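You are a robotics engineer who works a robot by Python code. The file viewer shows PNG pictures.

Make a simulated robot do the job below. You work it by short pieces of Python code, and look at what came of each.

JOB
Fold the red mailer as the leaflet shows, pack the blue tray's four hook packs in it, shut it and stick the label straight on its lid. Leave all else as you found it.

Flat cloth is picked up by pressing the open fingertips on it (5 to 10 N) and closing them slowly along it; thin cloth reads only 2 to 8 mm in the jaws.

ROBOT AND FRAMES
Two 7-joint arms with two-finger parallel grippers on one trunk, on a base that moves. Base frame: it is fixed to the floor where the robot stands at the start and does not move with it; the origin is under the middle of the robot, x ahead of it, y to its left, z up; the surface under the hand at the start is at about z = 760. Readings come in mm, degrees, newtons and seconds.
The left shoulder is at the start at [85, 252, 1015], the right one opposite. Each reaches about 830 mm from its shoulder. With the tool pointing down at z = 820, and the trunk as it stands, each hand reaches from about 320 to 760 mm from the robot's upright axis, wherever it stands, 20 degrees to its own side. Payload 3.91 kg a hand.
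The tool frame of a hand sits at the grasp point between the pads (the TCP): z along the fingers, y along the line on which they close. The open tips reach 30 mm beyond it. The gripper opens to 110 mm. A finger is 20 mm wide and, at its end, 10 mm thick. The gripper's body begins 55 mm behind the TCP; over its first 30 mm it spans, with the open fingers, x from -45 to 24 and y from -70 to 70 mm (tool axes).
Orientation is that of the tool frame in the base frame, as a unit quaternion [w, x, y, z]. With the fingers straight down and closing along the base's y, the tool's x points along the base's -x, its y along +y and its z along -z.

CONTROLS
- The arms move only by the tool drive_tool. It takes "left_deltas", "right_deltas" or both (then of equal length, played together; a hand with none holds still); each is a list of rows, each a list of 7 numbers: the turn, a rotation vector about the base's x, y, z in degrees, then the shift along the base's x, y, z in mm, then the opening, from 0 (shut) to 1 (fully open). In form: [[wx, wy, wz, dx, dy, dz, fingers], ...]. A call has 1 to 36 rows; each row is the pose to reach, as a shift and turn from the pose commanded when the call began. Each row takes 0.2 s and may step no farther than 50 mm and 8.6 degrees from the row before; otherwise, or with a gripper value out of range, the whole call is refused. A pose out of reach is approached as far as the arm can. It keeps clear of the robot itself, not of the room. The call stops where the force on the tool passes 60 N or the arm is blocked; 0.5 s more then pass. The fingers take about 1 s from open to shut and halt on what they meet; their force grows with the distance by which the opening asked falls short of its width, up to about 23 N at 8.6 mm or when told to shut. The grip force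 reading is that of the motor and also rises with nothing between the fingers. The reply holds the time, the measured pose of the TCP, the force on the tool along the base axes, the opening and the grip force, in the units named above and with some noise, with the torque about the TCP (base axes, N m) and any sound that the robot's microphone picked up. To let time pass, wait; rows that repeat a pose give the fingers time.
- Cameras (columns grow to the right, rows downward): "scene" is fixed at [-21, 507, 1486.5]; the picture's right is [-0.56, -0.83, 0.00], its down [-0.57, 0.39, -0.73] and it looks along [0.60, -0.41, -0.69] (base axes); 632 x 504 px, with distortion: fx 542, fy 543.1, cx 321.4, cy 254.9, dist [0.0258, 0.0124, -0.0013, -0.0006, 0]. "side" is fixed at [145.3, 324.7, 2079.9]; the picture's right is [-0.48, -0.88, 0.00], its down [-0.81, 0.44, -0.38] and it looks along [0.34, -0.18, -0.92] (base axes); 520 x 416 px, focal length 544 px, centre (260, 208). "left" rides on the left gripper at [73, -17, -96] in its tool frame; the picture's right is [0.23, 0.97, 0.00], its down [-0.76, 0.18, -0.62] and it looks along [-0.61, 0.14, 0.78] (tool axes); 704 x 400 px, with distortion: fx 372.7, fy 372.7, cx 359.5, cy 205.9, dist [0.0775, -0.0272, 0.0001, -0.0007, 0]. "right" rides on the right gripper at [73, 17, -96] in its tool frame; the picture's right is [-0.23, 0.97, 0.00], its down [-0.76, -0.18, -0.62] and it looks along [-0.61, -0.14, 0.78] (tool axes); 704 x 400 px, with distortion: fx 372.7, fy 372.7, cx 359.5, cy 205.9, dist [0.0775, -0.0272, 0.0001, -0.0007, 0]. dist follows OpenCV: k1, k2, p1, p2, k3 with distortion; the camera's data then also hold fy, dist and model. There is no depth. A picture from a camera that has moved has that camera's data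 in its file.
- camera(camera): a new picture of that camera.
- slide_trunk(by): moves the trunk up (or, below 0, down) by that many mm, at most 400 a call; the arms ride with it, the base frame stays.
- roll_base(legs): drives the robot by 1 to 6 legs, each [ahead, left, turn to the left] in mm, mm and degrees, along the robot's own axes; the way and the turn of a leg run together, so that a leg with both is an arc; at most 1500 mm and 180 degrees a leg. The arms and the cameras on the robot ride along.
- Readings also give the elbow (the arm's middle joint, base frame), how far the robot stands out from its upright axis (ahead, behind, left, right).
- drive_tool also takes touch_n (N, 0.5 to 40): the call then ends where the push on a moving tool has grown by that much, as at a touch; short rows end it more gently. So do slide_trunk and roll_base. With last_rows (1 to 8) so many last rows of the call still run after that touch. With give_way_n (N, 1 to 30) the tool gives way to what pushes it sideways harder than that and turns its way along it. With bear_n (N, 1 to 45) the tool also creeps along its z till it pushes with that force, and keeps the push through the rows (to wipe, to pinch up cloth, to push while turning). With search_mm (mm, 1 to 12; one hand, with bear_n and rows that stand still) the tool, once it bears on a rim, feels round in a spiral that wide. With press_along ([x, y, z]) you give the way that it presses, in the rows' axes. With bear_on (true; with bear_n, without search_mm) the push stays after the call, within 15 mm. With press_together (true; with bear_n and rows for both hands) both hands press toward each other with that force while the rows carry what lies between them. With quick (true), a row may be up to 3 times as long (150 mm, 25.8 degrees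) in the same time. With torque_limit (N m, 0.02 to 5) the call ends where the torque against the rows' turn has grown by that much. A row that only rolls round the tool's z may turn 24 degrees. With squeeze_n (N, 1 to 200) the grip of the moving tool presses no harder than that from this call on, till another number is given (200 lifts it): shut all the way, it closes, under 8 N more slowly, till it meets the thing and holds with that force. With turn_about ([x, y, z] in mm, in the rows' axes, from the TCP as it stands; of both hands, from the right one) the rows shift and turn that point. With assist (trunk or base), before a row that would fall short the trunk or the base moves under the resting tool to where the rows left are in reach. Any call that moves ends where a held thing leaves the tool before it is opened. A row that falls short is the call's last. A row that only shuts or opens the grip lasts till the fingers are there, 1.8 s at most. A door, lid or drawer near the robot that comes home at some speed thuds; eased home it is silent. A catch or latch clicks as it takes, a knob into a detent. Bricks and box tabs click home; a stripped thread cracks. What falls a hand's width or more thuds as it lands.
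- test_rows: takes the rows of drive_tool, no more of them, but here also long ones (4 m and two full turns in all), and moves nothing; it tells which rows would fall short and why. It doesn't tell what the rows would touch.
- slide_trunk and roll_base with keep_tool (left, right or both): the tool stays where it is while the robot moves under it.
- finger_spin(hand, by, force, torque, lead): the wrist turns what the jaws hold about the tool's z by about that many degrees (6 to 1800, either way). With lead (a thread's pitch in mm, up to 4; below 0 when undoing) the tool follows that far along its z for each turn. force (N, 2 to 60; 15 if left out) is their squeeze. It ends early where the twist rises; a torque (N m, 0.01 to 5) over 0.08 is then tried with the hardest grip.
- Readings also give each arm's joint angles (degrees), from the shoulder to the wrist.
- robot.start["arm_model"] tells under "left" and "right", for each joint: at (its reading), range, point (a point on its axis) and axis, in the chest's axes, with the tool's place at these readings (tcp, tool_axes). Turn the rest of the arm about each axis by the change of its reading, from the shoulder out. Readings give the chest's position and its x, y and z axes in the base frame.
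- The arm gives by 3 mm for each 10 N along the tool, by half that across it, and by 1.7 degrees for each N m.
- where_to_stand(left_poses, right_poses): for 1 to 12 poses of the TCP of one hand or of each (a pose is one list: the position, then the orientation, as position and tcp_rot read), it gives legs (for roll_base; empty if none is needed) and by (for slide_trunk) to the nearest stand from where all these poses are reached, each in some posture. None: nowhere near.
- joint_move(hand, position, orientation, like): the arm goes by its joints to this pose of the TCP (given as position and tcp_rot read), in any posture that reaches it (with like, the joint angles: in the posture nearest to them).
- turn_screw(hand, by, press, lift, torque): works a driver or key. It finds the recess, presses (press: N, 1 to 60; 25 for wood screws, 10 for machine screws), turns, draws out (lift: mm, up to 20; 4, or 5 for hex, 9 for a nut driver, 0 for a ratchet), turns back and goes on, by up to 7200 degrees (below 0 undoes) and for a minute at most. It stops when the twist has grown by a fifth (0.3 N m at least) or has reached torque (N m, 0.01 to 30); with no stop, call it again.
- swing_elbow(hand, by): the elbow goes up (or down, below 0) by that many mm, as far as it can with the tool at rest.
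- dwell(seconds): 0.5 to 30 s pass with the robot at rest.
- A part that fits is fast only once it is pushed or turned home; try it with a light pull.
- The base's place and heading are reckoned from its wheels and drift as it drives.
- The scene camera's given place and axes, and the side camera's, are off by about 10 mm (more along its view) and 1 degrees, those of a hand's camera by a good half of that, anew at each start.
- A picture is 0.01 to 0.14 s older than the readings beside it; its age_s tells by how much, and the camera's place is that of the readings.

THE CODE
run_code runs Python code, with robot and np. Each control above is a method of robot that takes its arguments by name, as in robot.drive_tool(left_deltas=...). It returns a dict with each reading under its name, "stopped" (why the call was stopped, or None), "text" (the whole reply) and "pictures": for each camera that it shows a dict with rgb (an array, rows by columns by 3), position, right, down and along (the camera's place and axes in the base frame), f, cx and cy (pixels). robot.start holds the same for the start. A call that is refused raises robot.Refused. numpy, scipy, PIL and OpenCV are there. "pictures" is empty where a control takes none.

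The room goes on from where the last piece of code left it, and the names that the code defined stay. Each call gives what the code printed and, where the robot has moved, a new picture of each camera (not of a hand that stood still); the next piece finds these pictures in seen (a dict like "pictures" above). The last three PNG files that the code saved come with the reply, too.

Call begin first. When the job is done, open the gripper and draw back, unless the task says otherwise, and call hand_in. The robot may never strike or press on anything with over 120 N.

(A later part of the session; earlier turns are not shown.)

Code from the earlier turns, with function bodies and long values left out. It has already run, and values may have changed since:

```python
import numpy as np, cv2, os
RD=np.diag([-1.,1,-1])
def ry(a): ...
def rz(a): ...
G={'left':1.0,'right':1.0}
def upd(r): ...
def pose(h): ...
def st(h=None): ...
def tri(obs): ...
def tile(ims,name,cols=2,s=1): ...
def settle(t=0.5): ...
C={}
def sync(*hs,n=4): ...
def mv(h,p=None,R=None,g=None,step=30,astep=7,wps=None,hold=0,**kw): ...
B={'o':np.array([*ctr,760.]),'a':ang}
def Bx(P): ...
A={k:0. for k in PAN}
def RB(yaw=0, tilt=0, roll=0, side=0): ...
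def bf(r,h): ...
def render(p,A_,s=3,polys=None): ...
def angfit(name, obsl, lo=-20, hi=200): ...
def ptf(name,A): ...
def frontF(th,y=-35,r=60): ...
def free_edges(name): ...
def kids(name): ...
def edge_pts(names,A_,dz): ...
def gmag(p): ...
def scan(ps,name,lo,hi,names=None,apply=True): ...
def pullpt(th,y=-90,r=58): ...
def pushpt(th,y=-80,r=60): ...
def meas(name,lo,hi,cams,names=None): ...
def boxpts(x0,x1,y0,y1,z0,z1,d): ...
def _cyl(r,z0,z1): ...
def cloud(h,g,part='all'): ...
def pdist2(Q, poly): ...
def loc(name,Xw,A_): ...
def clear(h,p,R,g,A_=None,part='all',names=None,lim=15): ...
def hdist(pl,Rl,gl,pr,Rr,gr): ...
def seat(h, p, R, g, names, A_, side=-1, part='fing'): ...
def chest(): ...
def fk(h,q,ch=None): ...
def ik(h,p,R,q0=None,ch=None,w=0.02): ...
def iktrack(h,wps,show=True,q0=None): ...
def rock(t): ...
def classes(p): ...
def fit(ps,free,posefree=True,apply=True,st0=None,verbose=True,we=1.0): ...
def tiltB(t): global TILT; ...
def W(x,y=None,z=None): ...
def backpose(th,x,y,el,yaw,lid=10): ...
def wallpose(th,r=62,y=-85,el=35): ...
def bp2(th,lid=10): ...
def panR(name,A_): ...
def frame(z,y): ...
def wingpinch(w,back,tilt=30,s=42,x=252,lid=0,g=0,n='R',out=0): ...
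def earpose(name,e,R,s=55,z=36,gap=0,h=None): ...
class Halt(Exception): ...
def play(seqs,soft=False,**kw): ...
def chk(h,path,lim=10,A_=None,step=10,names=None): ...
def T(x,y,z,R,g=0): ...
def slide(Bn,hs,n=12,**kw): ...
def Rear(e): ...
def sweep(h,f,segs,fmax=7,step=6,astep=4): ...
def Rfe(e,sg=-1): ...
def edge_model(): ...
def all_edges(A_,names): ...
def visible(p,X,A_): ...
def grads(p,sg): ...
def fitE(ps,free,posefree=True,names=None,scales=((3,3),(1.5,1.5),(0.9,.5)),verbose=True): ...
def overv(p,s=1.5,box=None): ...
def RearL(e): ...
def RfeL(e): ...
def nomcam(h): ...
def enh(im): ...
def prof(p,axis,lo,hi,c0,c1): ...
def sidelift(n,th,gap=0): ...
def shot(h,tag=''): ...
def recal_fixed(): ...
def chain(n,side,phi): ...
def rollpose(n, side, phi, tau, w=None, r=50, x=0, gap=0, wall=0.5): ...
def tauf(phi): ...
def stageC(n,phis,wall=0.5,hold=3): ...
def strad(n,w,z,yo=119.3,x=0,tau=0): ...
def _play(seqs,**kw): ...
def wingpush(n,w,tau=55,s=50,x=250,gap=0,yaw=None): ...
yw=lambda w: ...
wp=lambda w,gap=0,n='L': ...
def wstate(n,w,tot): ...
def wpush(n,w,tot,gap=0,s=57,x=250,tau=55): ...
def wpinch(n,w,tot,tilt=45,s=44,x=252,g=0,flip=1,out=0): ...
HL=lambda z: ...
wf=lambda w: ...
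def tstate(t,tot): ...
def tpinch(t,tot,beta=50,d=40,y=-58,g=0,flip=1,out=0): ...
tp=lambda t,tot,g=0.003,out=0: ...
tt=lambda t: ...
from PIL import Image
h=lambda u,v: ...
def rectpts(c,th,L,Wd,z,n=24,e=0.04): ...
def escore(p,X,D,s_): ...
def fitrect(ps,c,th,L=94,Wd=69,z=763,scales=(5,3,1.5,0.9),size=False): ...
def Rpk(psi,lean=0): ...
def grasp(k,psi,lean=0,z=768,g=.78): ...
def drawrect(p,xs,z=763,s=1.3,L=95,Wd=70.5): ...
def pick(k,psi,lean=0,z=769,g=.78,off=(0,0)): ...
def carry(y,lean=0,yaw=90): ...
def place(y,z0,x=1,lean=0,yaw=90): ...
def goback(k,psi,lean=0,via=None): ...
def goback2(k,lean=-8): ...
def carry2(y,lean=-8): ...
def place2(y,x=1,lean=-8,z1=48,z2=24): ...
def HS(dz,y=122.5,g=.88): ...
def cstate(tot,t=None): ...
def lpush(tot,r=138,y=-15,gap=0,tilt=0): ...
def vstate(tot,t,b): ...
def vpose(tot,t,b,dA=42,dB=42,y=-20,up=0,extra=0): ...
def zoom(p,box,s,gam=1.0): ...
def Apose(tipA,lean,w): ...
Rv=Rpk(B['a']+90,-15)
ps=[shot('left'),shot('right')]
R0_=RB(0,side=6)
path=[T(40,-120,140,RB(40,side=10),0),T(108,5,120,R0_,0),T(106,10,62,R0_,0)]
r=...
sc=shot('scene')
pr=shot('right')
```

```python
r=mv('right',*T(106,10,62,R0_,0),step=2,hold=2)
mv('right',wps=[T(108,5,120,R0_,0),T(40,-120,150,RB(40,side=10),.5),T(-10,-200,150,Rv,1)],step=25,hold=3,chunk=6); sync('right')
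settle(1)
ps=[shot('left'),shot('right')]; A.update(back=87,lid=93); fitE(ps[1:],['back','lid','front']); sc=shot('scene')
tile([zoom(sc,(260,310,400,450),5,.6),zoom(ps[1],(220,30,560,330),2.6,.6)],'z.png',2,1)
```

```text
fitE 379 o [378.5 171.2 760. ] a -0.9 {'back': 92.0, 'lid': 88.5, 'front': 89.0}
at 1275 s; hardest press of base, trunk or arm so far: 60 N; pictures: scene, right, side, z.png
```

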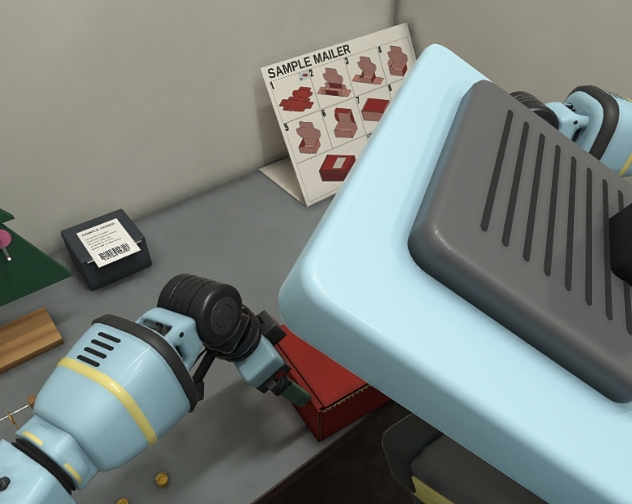

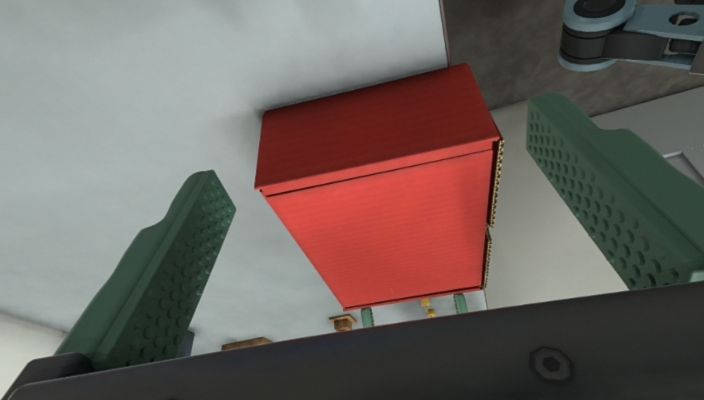

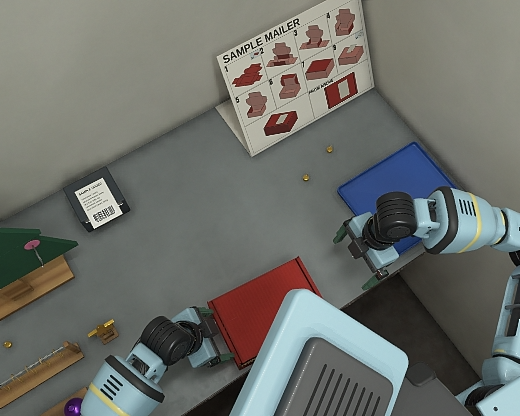

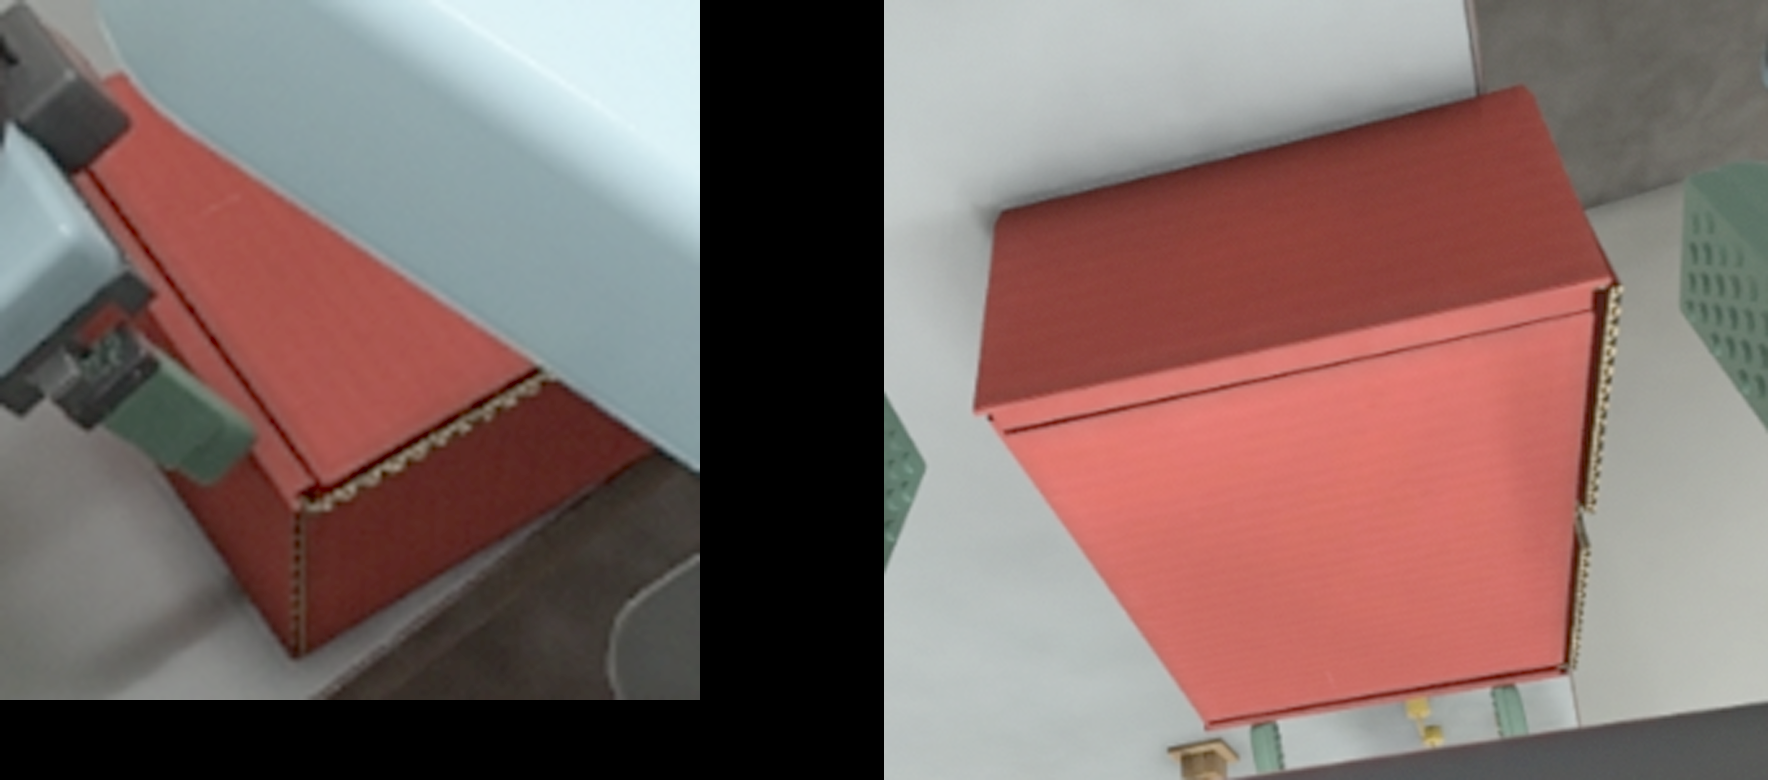

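```python
A.update(back=90.5,lid=90,tuck=89,front=88)
R0_=RB(0); g=.85
path=[T(-80,-110,150,RB(45,side=8),g),T(-108,-10,120,R0_,g),T(-104,-10,58,R0_,g)]
chk('right',path); iktrack('right',path); print(hdist(*C['left'],G['left'],*T(-88,-10,58,R0_,g)))
mv('right',wps=path,step=25,hold=2,chunk=6); sync('right')
for x in (-96,-93,-91,-89.5,-88):
    r=mv('right',*T(x,-10,58,R0_,g),step=1.5,hold=3,soft=True); p,R_=pose('right'); f=bf(r,'right'); print(x,Bx(p+R_[:,2]*30).round(1),'F',f,'L',bf(r,'left'),r['stopped'])
    if r['stopped'] or f[0]<-3.5: break
sc=shot('scene'); pr=shot('right'); tile([zoom(sc,(260,310,400,450),4,.6),zoom(pr,(0,0,704,330),1.5,.7)],'z.png',2,.9)
```

```text
clear {}
  q [134.  40. -86. 122. 109. -90.  40.] err 0.0 elbow [ 255. -260. 1095.] wrist [ 318.   41. 1128.]
  q [139.  18. -93. 120. 103. -84. 102.] err 0.0 elbow [ 299. -143. 1125.] wrist [ 270.  163. 1100.]
  q [ 133.   17. -100.  120.   95.  -80.  103.] err 0.0 elbow [ 307. -139. 1091.] wrist [ 274.  163. 1038.]
58.2
-96 [-94.5  -9.6  57.9] F [ 0.  -0.3 -0.8] L [-0.2  2.8 18.3] None
-93 [-92.9  -8.2  58.5] F [-1.7  0.5 -0.1] L [ 0.1  1.8 18.1] None
-91 [-90.5  -9.6  58. ] F [-2.9  1.7 -1. ] L [ 0.8  3.2 19.4] None
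-89.5 [-89.7 -11.   57.4] F [-5.5 -0.7  2.2] L [ 2.   2.  17.9] None
at 1287 s; hardest press of base, trunk or arm so far: 60 N; pictures: scene, right, side, z.png
```

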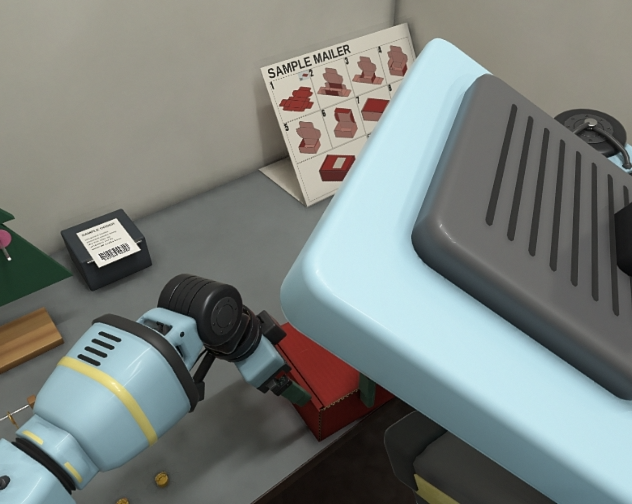

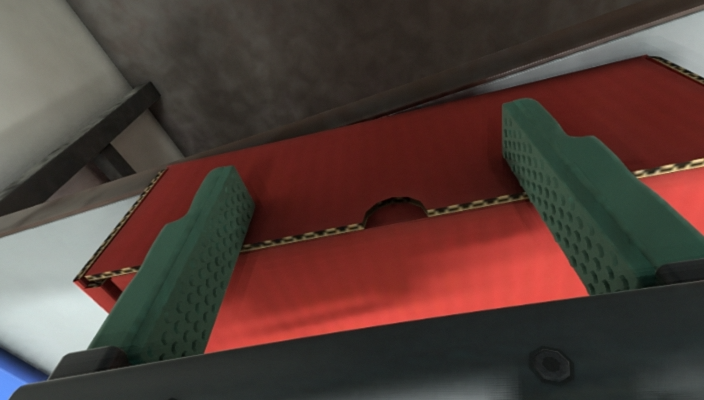

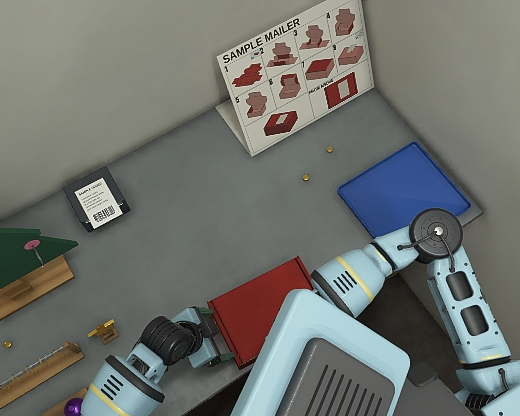

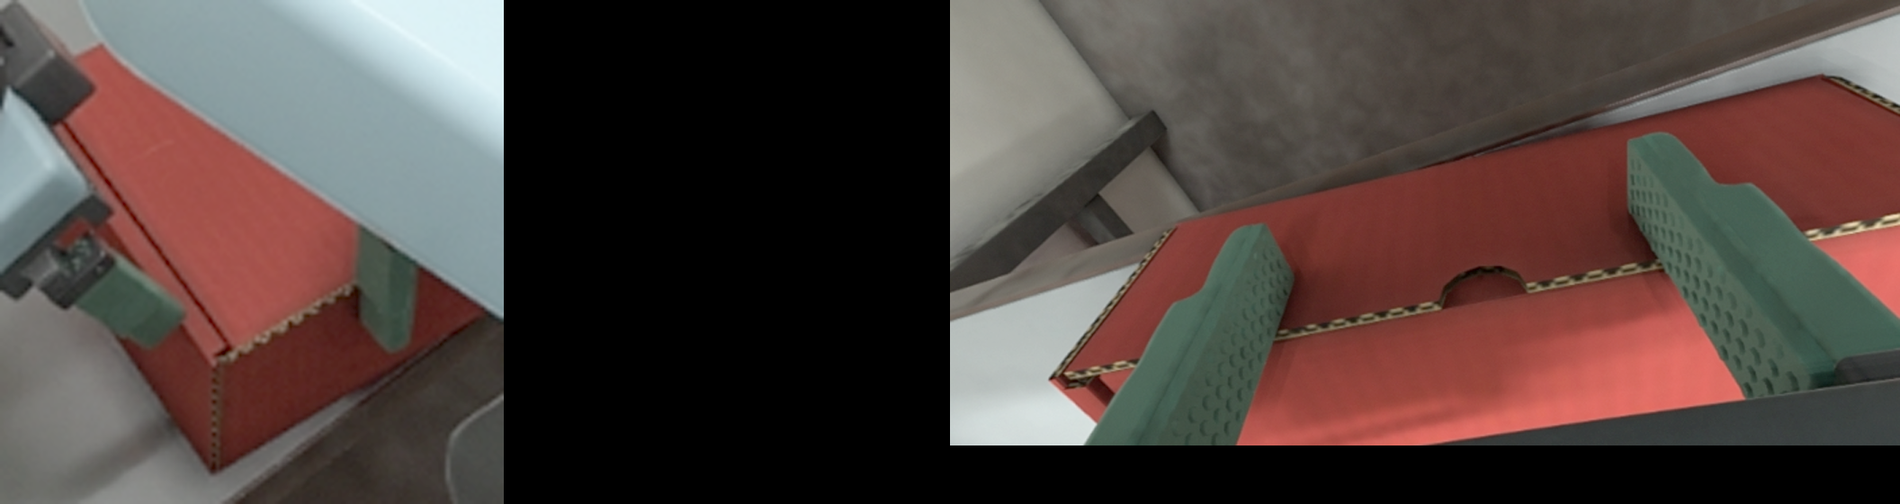

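```python
r=mv('right',*T(-94,-10,58,R0_,g),step=2,hold=1)
p,R_=C['left']; mv('left',p+[0,0,16],R_,G['left'],step=3,hold=1); sync('left')
mv('left',wps=[HS(40,y=140),T(-20,230,170,Rpk(-45,-15),.88)],step=20,hold=1); sync('left')
r=mv('right',wps=[T(-94,0,40,R0_,g)],step=8,hold=1)
r=mv('right',wps=[T(-49.7,0,40,R0_,g)],step=4,hold=2); print(bf(r,'right'))
r=mv('right',wps=[T(-65,0,42,R0_,g),T(-70,0,130,R0_,g)],step=12,hold=1); B['o']=B['o']+rz(B['a'])@np.array([40,0,0.])
mv('right',wps=[T(-50,-110,170,RB(45,side=8),g),T(-10,-200,150,Rv,1)],step=25,hold=1,chunk=6); sync('right')
mv('left',*T(-10,200,150,Rpk(B['a']-90,-15),1),step=25,hold=3); sync('left')
ps=[shot('left'),shot('right')]; A.update(front=90)
for p in ps: fitE([p],['back','lid','front'])
fitE(ps,['back','lid','front'])
tile([overv(ps[0],1.3),overv(ps[1],1.3),zoom(ps[0],(0,0,704,400),1.3,.7),zoom(ps[1],(0,0,704,400),1.3,.7)],'a.png',2,1)
```

```text
[-0.4  0.1  0.2]
fitE 191 o [418.7 177.1 760. ] a -0.3 {'back': 87.4, 'lid': 93.8, 'front': 94.6}
fitE 335 o [420.5 168.4 760. ] a -0.5 {'back': 90.8, 'lid': 88.5, 'front': 90.6}
fitE 474 o [422.7 167.6 760. ] a -1.8 {'back': 91.2, 'lid': 88.0, 'front': 90.8}
at 1313 s; hardest press of base, trunk or arm so far: 60 N; pictures: scene, right, left, side, a.png
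```

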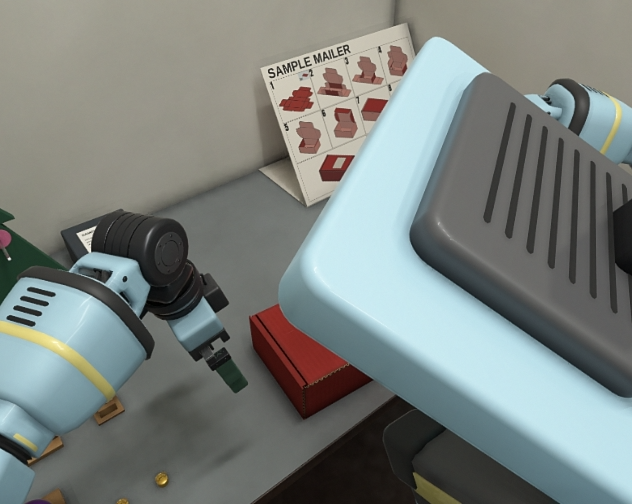

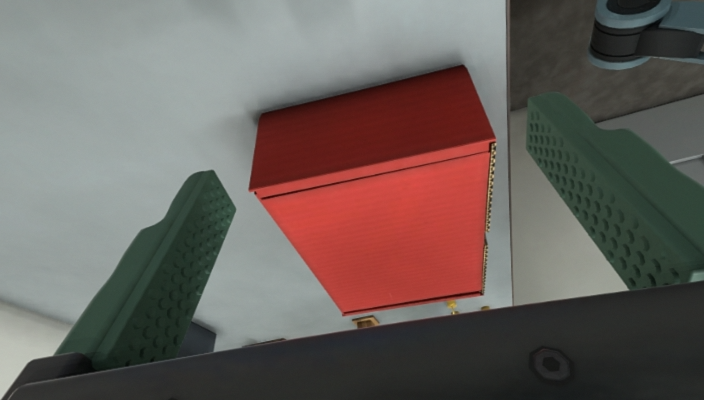

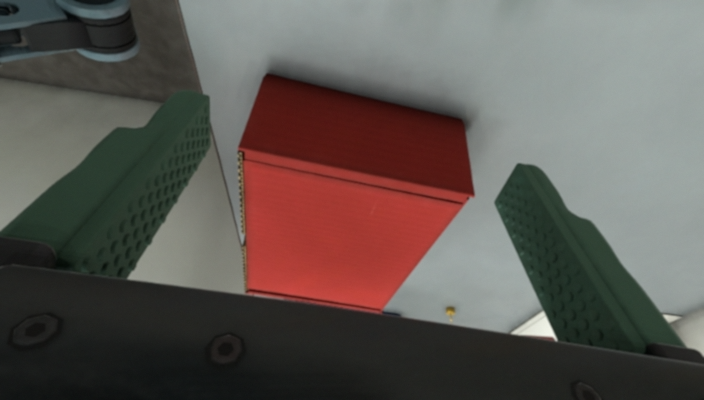

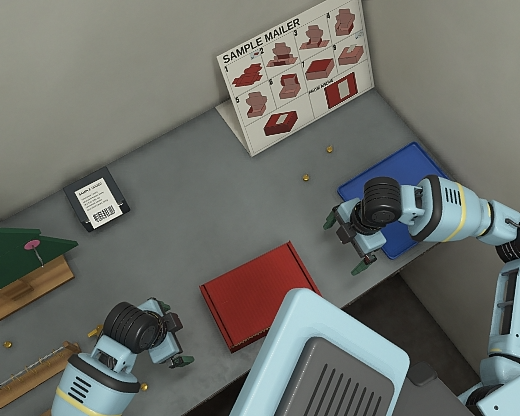

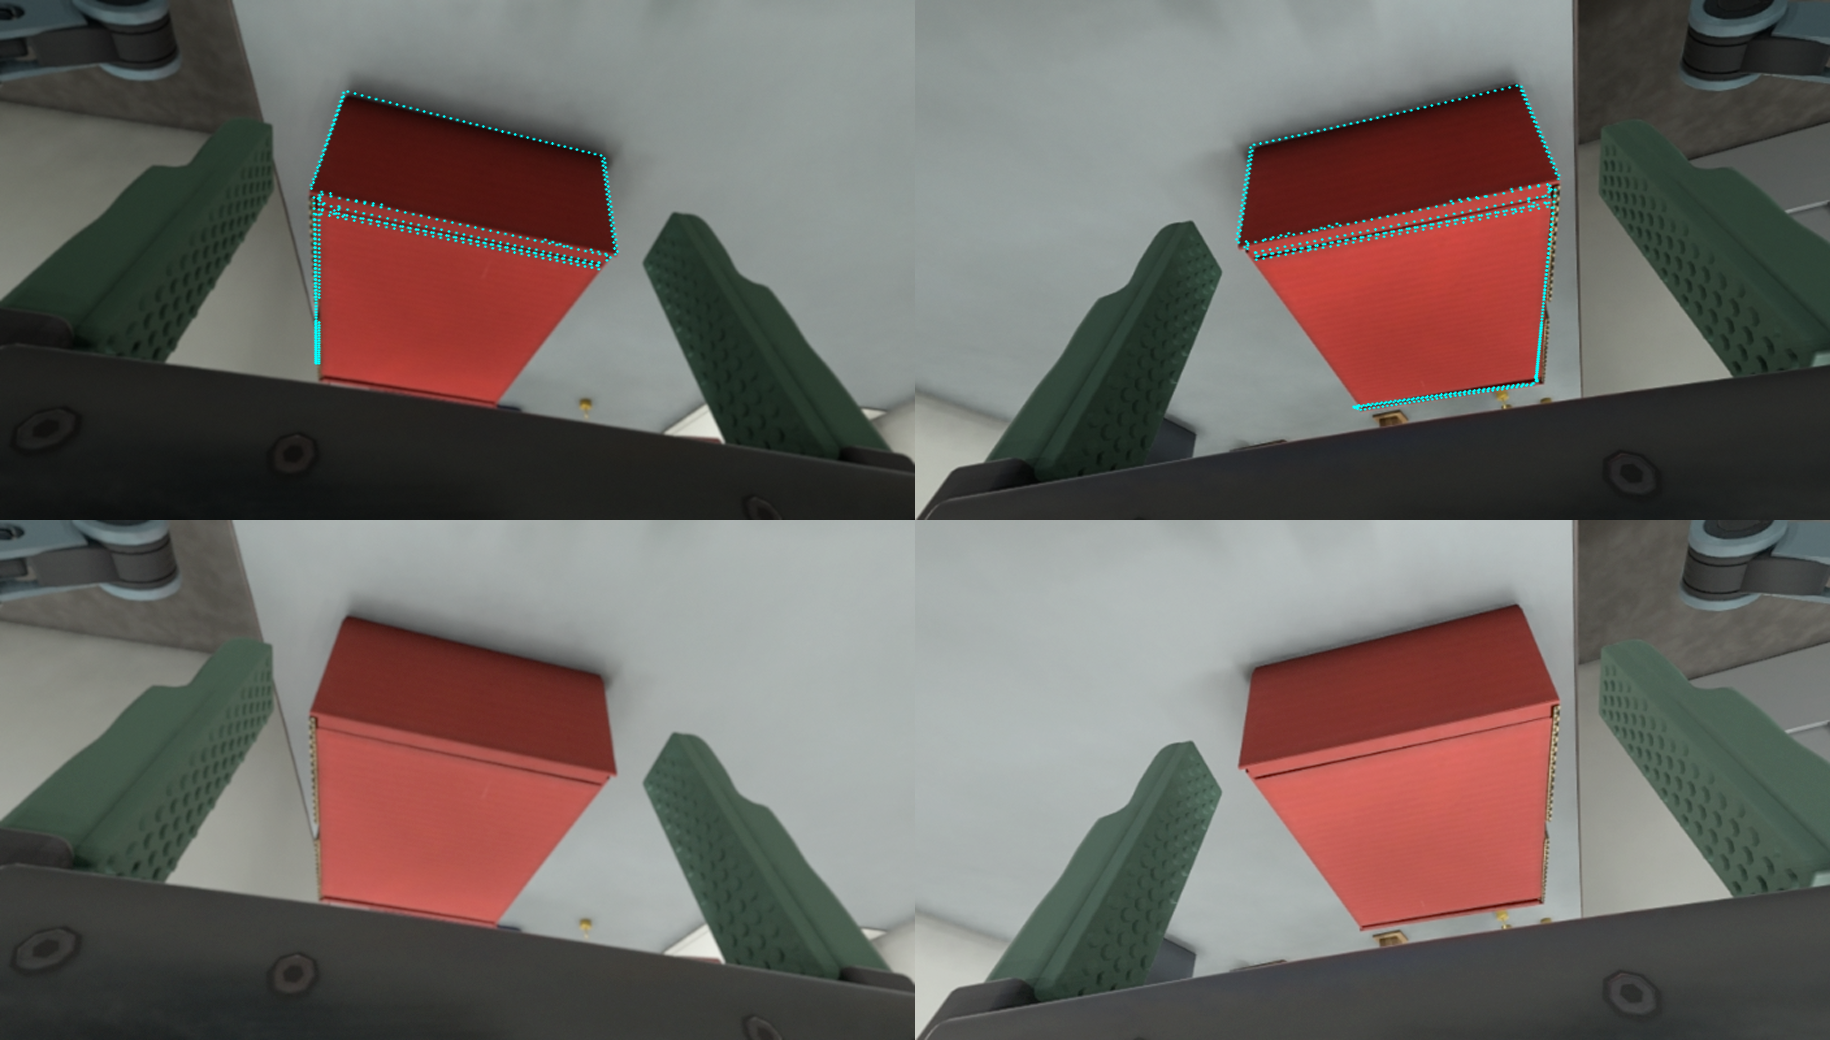

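```python
B.update(o=np.array([420.5,169.5,760.]),a=-0.8); A.update(back=90.5,lid=89.5,front=89)
q1=(np.array([640,405,950.]),ry(-22)@RD,1); q2=(np.array([690,330,900.]),rz(35)@ry(-35)@RD,1)
iktrack('left',[(np.array([500,390,990.]),RD,1),q1,q2])
mv('left',wps=[(np.array([500,390,990.]),RD,1),q1],step=30,hold=3); sync('left'); l1=shot('left'); st('left')
Image.fromarray(zoom(l1,(0,0,704,400),2)).save('p0.png')
```

```text
q [138.  32. -92.  77. 101. -99.  45.] err 0.0 elbow [ 267.  585. 1125.] wrist [ 500.  390. 1180.]
  q [133.  24. -94.  56.  86. -76.  33.] err 0.0 elbow [ 292.  540. 1098.] wrist [ 569.  405. 1126.]
  q [ 126.   -7. -103.   17.   72.  -71.   64.] err 0.1 elbow [ 307.  363. 1056.] wrist [ 601.  268. 1056.]
left p [639.7 402.2 952.2] z [ 0.37  0.01 -0.93] y [-0.    1.    0.01] F [0.1, -0.8, 0.7] T [0.03, 0.04, -0.01] w 109.8 gf 0.1 J [132.9, 23.0, -94.8, 54.9, 86.1, -76.1, 32.5] el [293.1, 536.0, 1101.4]
t 1319.8 stopped None
at 1320 s; hardest press of base, trunk or arm so far: 60 N; pictures: scene, left, side, p0.png
```

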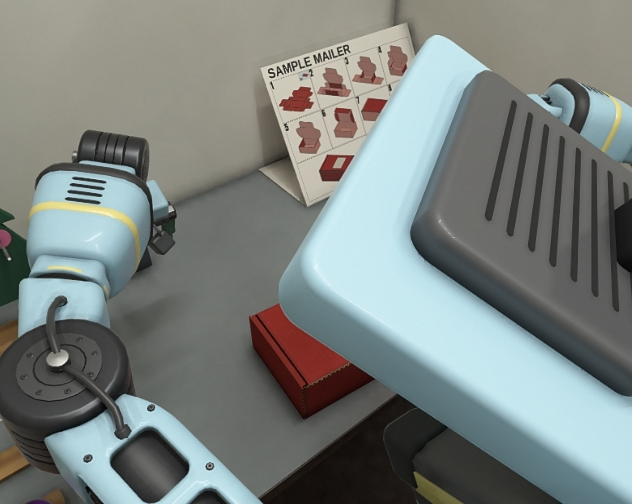

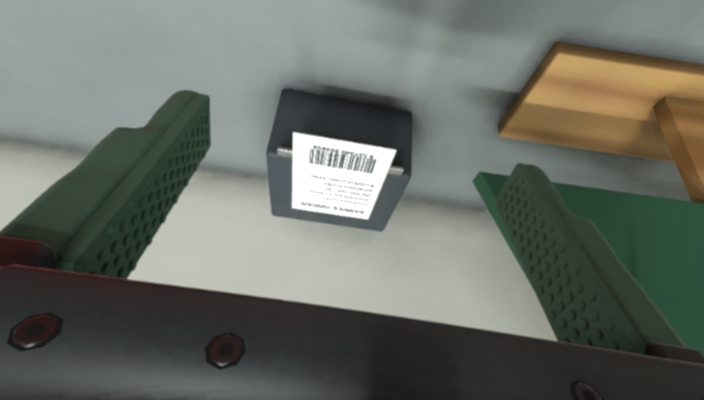

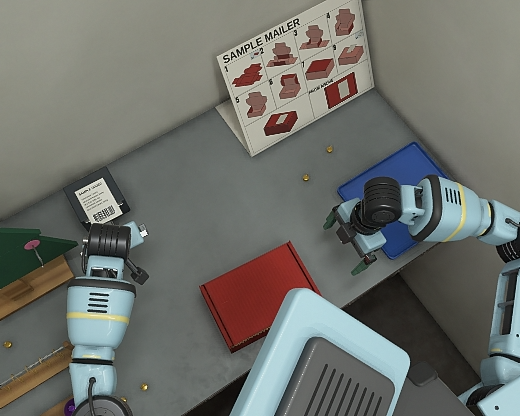

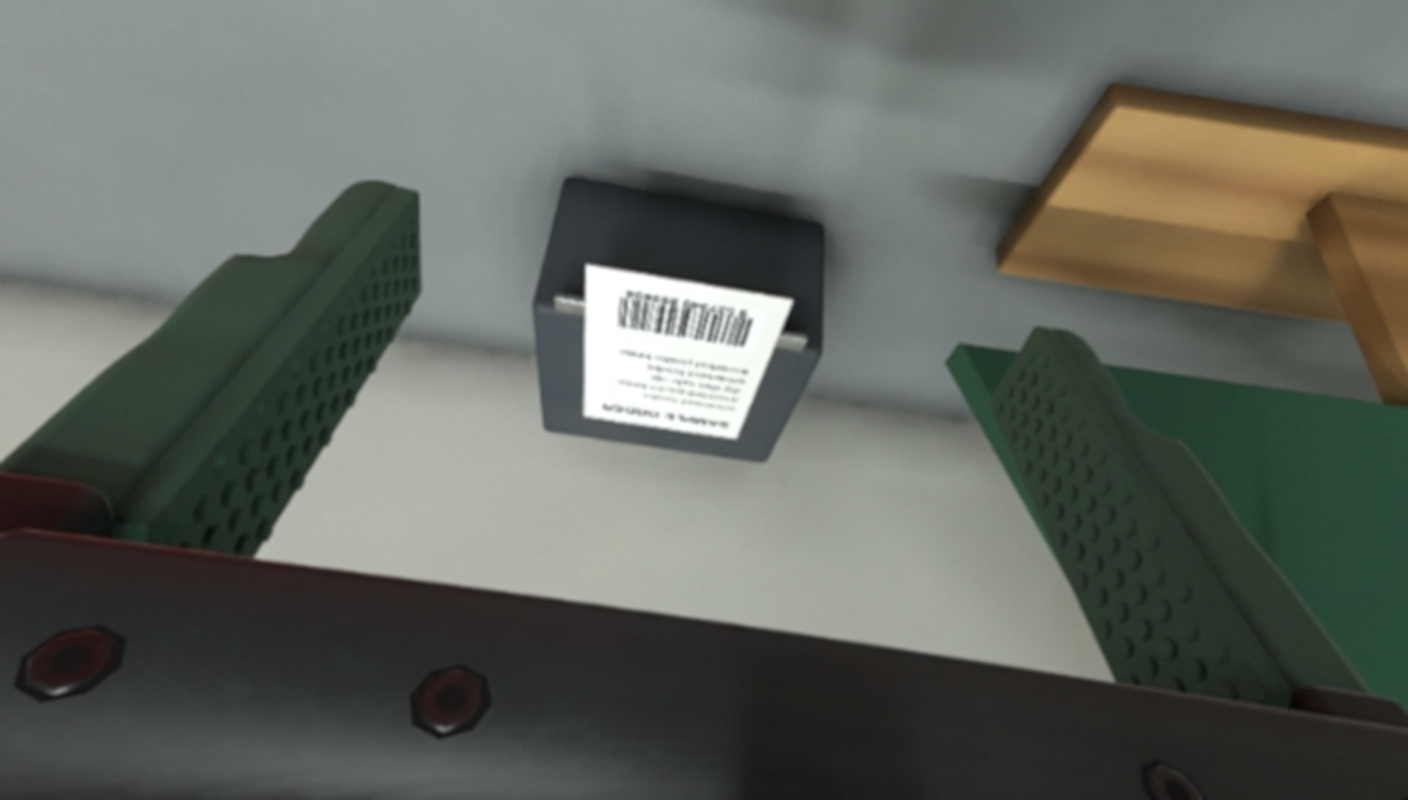

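```python
mv('left',np.array([580,380,950.]),ry(-22)@RD,1,step=30,hold=1); sync('left')
r=upd(robot.roll_base(legs=[[80,0,0]])); sync('left'); sync('right'); print(r['robot x, y, heading'],r['stopped'])
q1=(np.array([700,400,925.]),ry(-15)@RD,1); q2=(np.array([720,290,865.]),rz(50)@ry(-25)@RD,1)
iktrack('left',[q1,q2])
mv('left',*q1,step=30,hold=3); sync('left'); l2=shot('left')
mv('left',*q2,step=25,hold=3); sync('left'); l3=shot('left'); st('left')
Image.fromarray(zoom(l2,(200,0,560,300),3.5,.8)).save('p0.png'); Image.fromarray(zoom(l3,(160,0,560,300),3.5,.7)).save('p1.png')
```

```text
[-24.4, 181.7, 0.4] None
  q [130.  22. -95.  54.  89. -80.  32.] err 0.0 elbow [ 373.  533. 1092.] wrist [ 651.  400. 1108.]
  q [ 122.  -14. -103.   11.   78.  -80.   77.] err 1.7 elbow [ 374.  328. 1045.] wrist [ 666.  229. 1037.]
left p [715.8 288.1 864.2] z [ 0.27  0.32 -0.91] y [-0.76  0.65 -0.  ] F [-0.6, -1.2, 0.0] T [0.02, 0.0, 0.04] w 109.8 gf 0.0 J [120.3, -13.8, -79.9, 10.9, 55.2, -82.8, 75.4] el [373.3, 327.5, 1043.2]
t 1337.9 stopped None
at 1338 s; hardest press of base, trunk or arm so far: 60 N; pictures: scene, right, left, side, p0.png, p1.png
```

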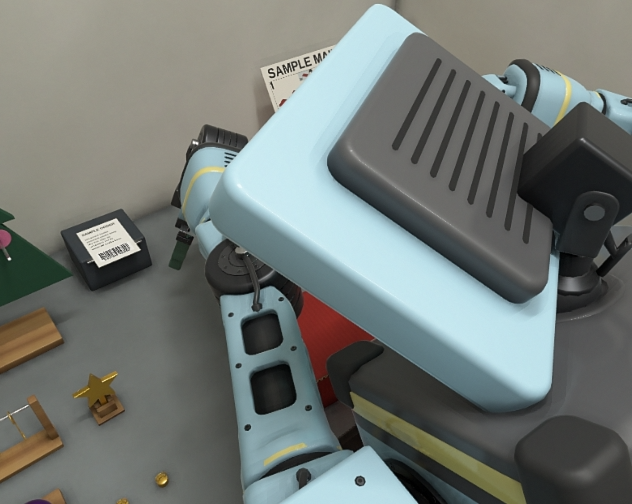

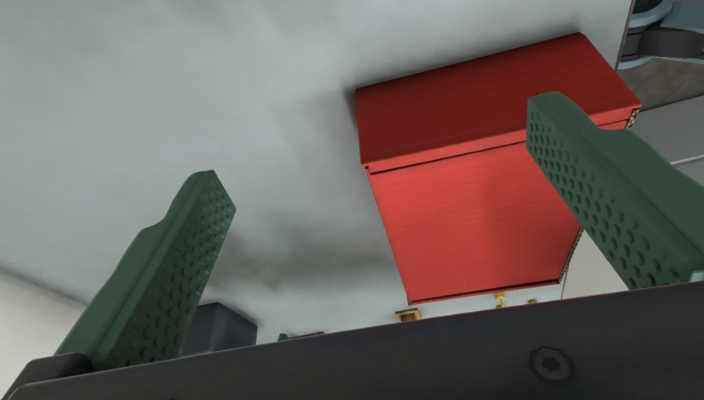

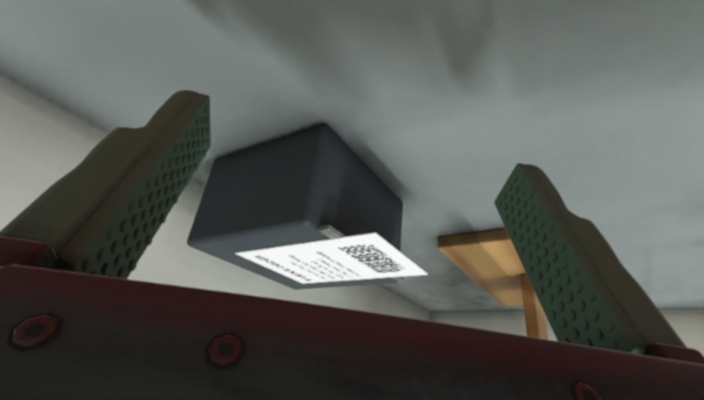

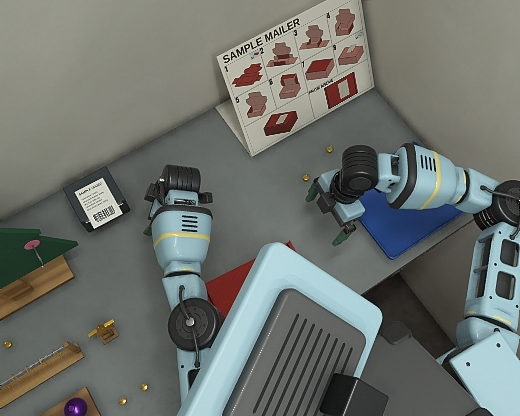

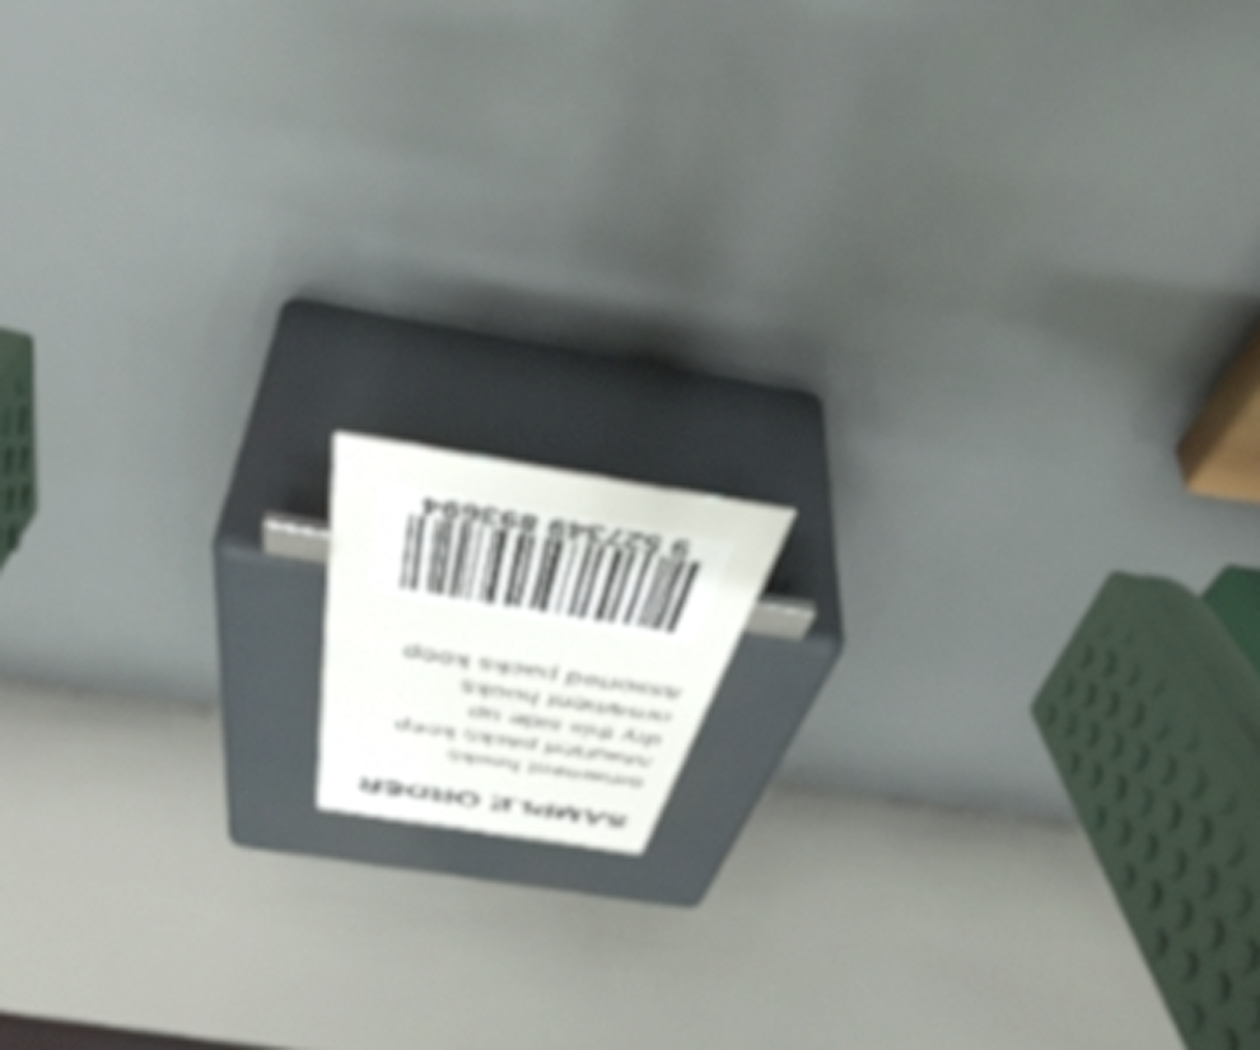

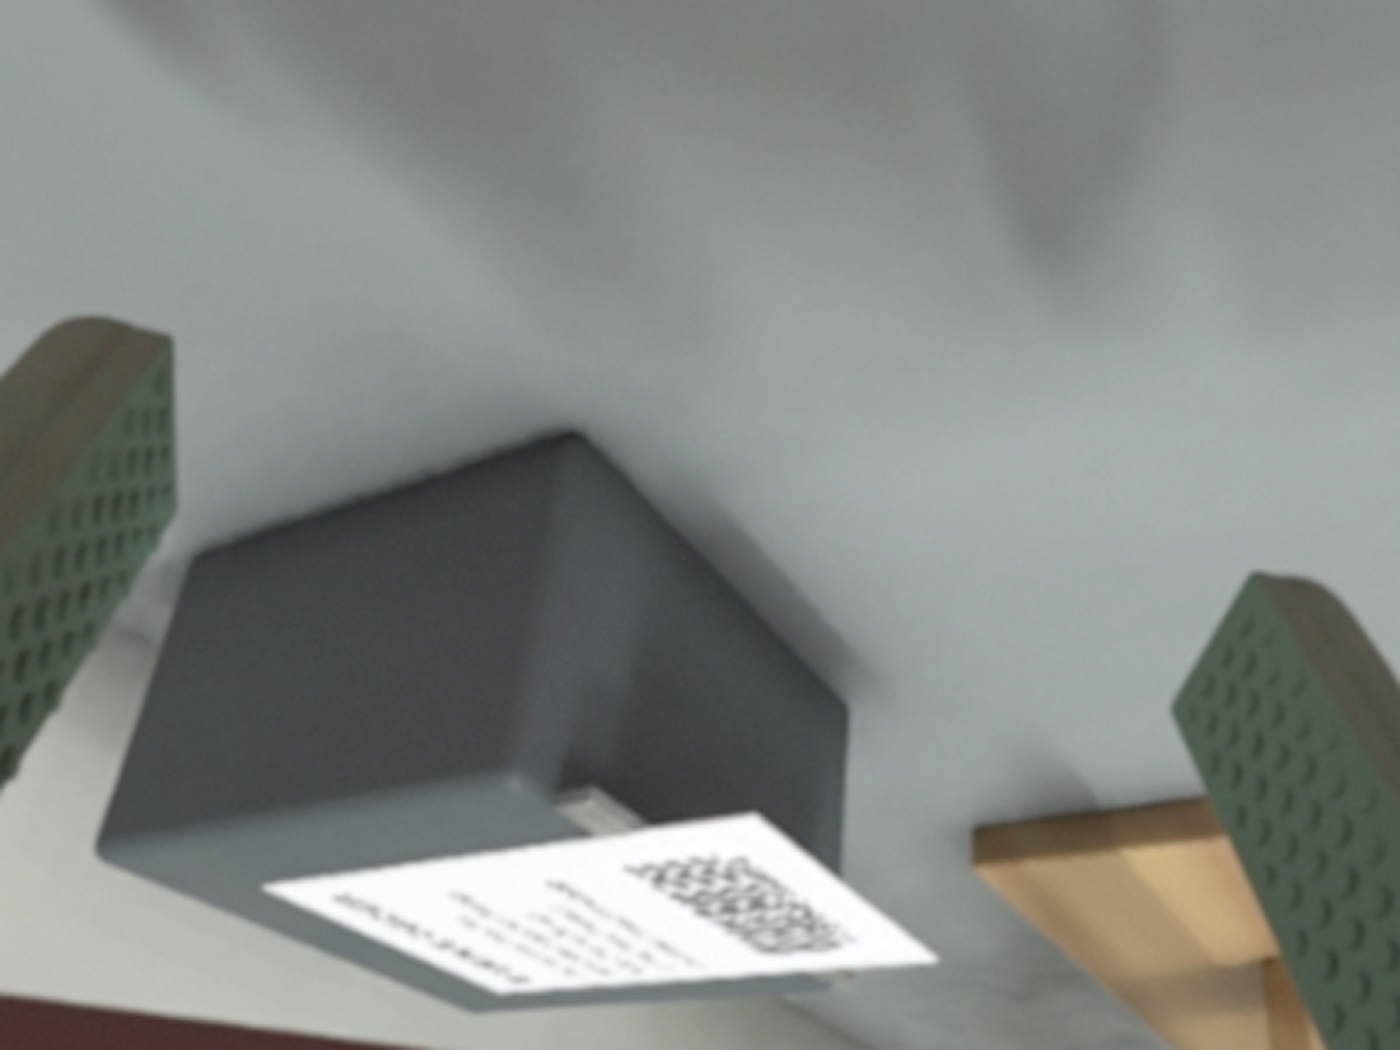

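```python
z2=lambda u,v:(200+(u+.5)/3.5-.5,(v+.5)/3.5-.5); z3=lambda u,v:(160+(u+.5)/3.5-.5,(v+.5)/3.5-.5); z1=lambda u,v:((u+.5)/2-.5,(v+.5)/2-.5)
obs={'nearR':((586,264),(334,430),(753,812)),'nearL':((795,298),(798,509),(940,961)),'farR':((583,415),(317,808),(261,887)),'farL':((738,439),(641,856),(500,995)),
'barR':((555,297),(265,515),(592,790)),'dispTR':((535,312),(214,552),(512,785)),'dispBR':((568,178),(288,300),(575,432))}
LC={}
for k,(a,b,c) in obs.items():
    X,e=tri([(l2,z2(*b)),(l3,z3(*c))]); X2,e2=tri([(l1,z1(*a)),(l2,z2(*b)),(l3,z3(*c))]); print(k,X,e,X2); LC[k]=X
print('W',np.linalg.norm(LC['nearR']-LC['nearL']),np.linalg.norm(LC['farR']-LC['farL']),'L',np.linalg.norm(LC['nearR']-LC['farR']),np.linalg.norm(LC['nearL']-LC['farL']))
d=LC['farR']-LC['nearR']+LC['farL']-LC['nearL']; print('yaw',np.degrees(np.arctan2(d[1],d[0])),'pitch',np.degrees(np.arcsin(d[2]/np.linalg.norm(d))))
Xc=cloud('left',0,'all')
for z0 in range(30,-230,-15):
    m=(Xc[:,2]<=z0)&(Xc[:,2]>z0-15)
    if m.any(): print(z0,Xc[m].min(0)[:2].round(0),Xc[m].max(0)[:2].round(0))
```

```text
nearR [757.2 368.6 834. ] [array([-0.1,  0.5]), array([ 0.4, -0.4])] [757.3 368.3 834.8]
nearL [751.7 444.4 835. ] [array([-0.3,  1.1]), array([ 0.7, -0.6])] [751.8 444.  835.5]
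farR [870.5 375.6 835.2] [array([-0.1,  0.2]), array([ 0.2, -0.2])] [870.  374.9 836. ]
farL [865.5 451.  836.2] [array([-0.1,  0.4]), array([ 0.3, -0.3])] [865.7 451.  836.6]
barR [781.8 358.6 831.7] [array([-0.1,  0.1]), array([ 0.1, -0.1])] [781.9 358.1 833. ]
dispTR [791.9 350.6 833.4] [array([ 0. , -0.2]), array([-0.2,  0.2])] [792.3 350.5 834.4]
dispBR [792.1 350.8 761.4] [array([-0. ,  0.1]), array([ 0.1, -0.1])] [792.2 350.6 762.5]
W 76.00585503762188 75.57221711713899 L 113.52237664883515 113.99754383318962
yaw 3.4270942251855807 pitch 0.604398355589626
30 [-10. -10.] [10. 10.]
15 [-10. -14.] [10. 14.]
0 [-10. -14.] [10. 14.]
-15 [-10. -14.] [10. 14.]
-30 [-13. -17.] [13. 17.]
-45 [-45. -70.] [24. 70.]
-60 [-45. -70.] [24. 70.]
-75 [-45. -70.] [97. 70.]
-90 [-45. -70.] [97. 70.]
-105 [-42. -42.] [97. 42.]
-120 [-42. -42.] [97. 42.]
-135 [-56. -56.] [60. 56.]
-150 [-56. -56.] [56. 56.]
-165 [-56. -56.] [56. 56.]
-180 [-56. -56.] [56. 56.]
-195 [-56. -56.] [56. 56.]
-210 [-56. -56.] [56. 56.]
-225 [-56. -56.] [56. 56.]
at 1338 s; hardest press of base, trunk or arm so far: 60 N; pictures: none, as the robot has not moved
```

```python
mv('left',np.array([600,370,930.]),ry(-30)@RD,.5,step=30,hold=1); sync('left')
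pr=shot('right'); fitE([pr],[]); Bfw=dict(B)
qa=(np.array([560,-140,950.]),rz(10)@ry(-15)@RD,1); qb=(np.array([670,-215,900.]),rz(-8)@ry(-38)@RD,1)
iktrack('right',[qa,qb])
mv('right',wps=[qa],step=30,chunk=5); sync('right'); mv('right',wps=[qb],step=25,hold=3,chunk=4); sync('right'); st('right'); lf=shot('right')
Image.fromarray(np.rot90(zoom(lf,(0,0,704,400),2.4,1.2),2).copy()).save('p0.png')
```

```text
fitE 278 o [419.8 170.2 760. ] a -0.3 {}
  q [129.  57. -84.  98.  87. -88.  32.] err 0.0 elbow [ 269. -331. 1076.] wrist [ 512. -149. 1133.]
  q [120.  56. -86.  86.  63. -62.  44.] err 0.0 elbow [ 274. -328. 1043.] wrist [ 554. -199. 1050.]
right p [ 666.5 -214.7  900.3] z [ 0.61 -0.09 -0.79] y [ 0.14  0.99 -0.  ] F [-0.6, 0.7, 0.6] T [0.0, -0.02, -0.02] w 110.0 gf 0.0 J [120.5, 56.1, -86.5, 86.3, 62.9, -62.7, 44.4] el [272.3, -327.3, 1040.0]
t 1353.0 stopped None
at 1353 s; hardest press of base, trunk or arm so far: 60 N; pictures: scene, right, left, side, p0.png
```

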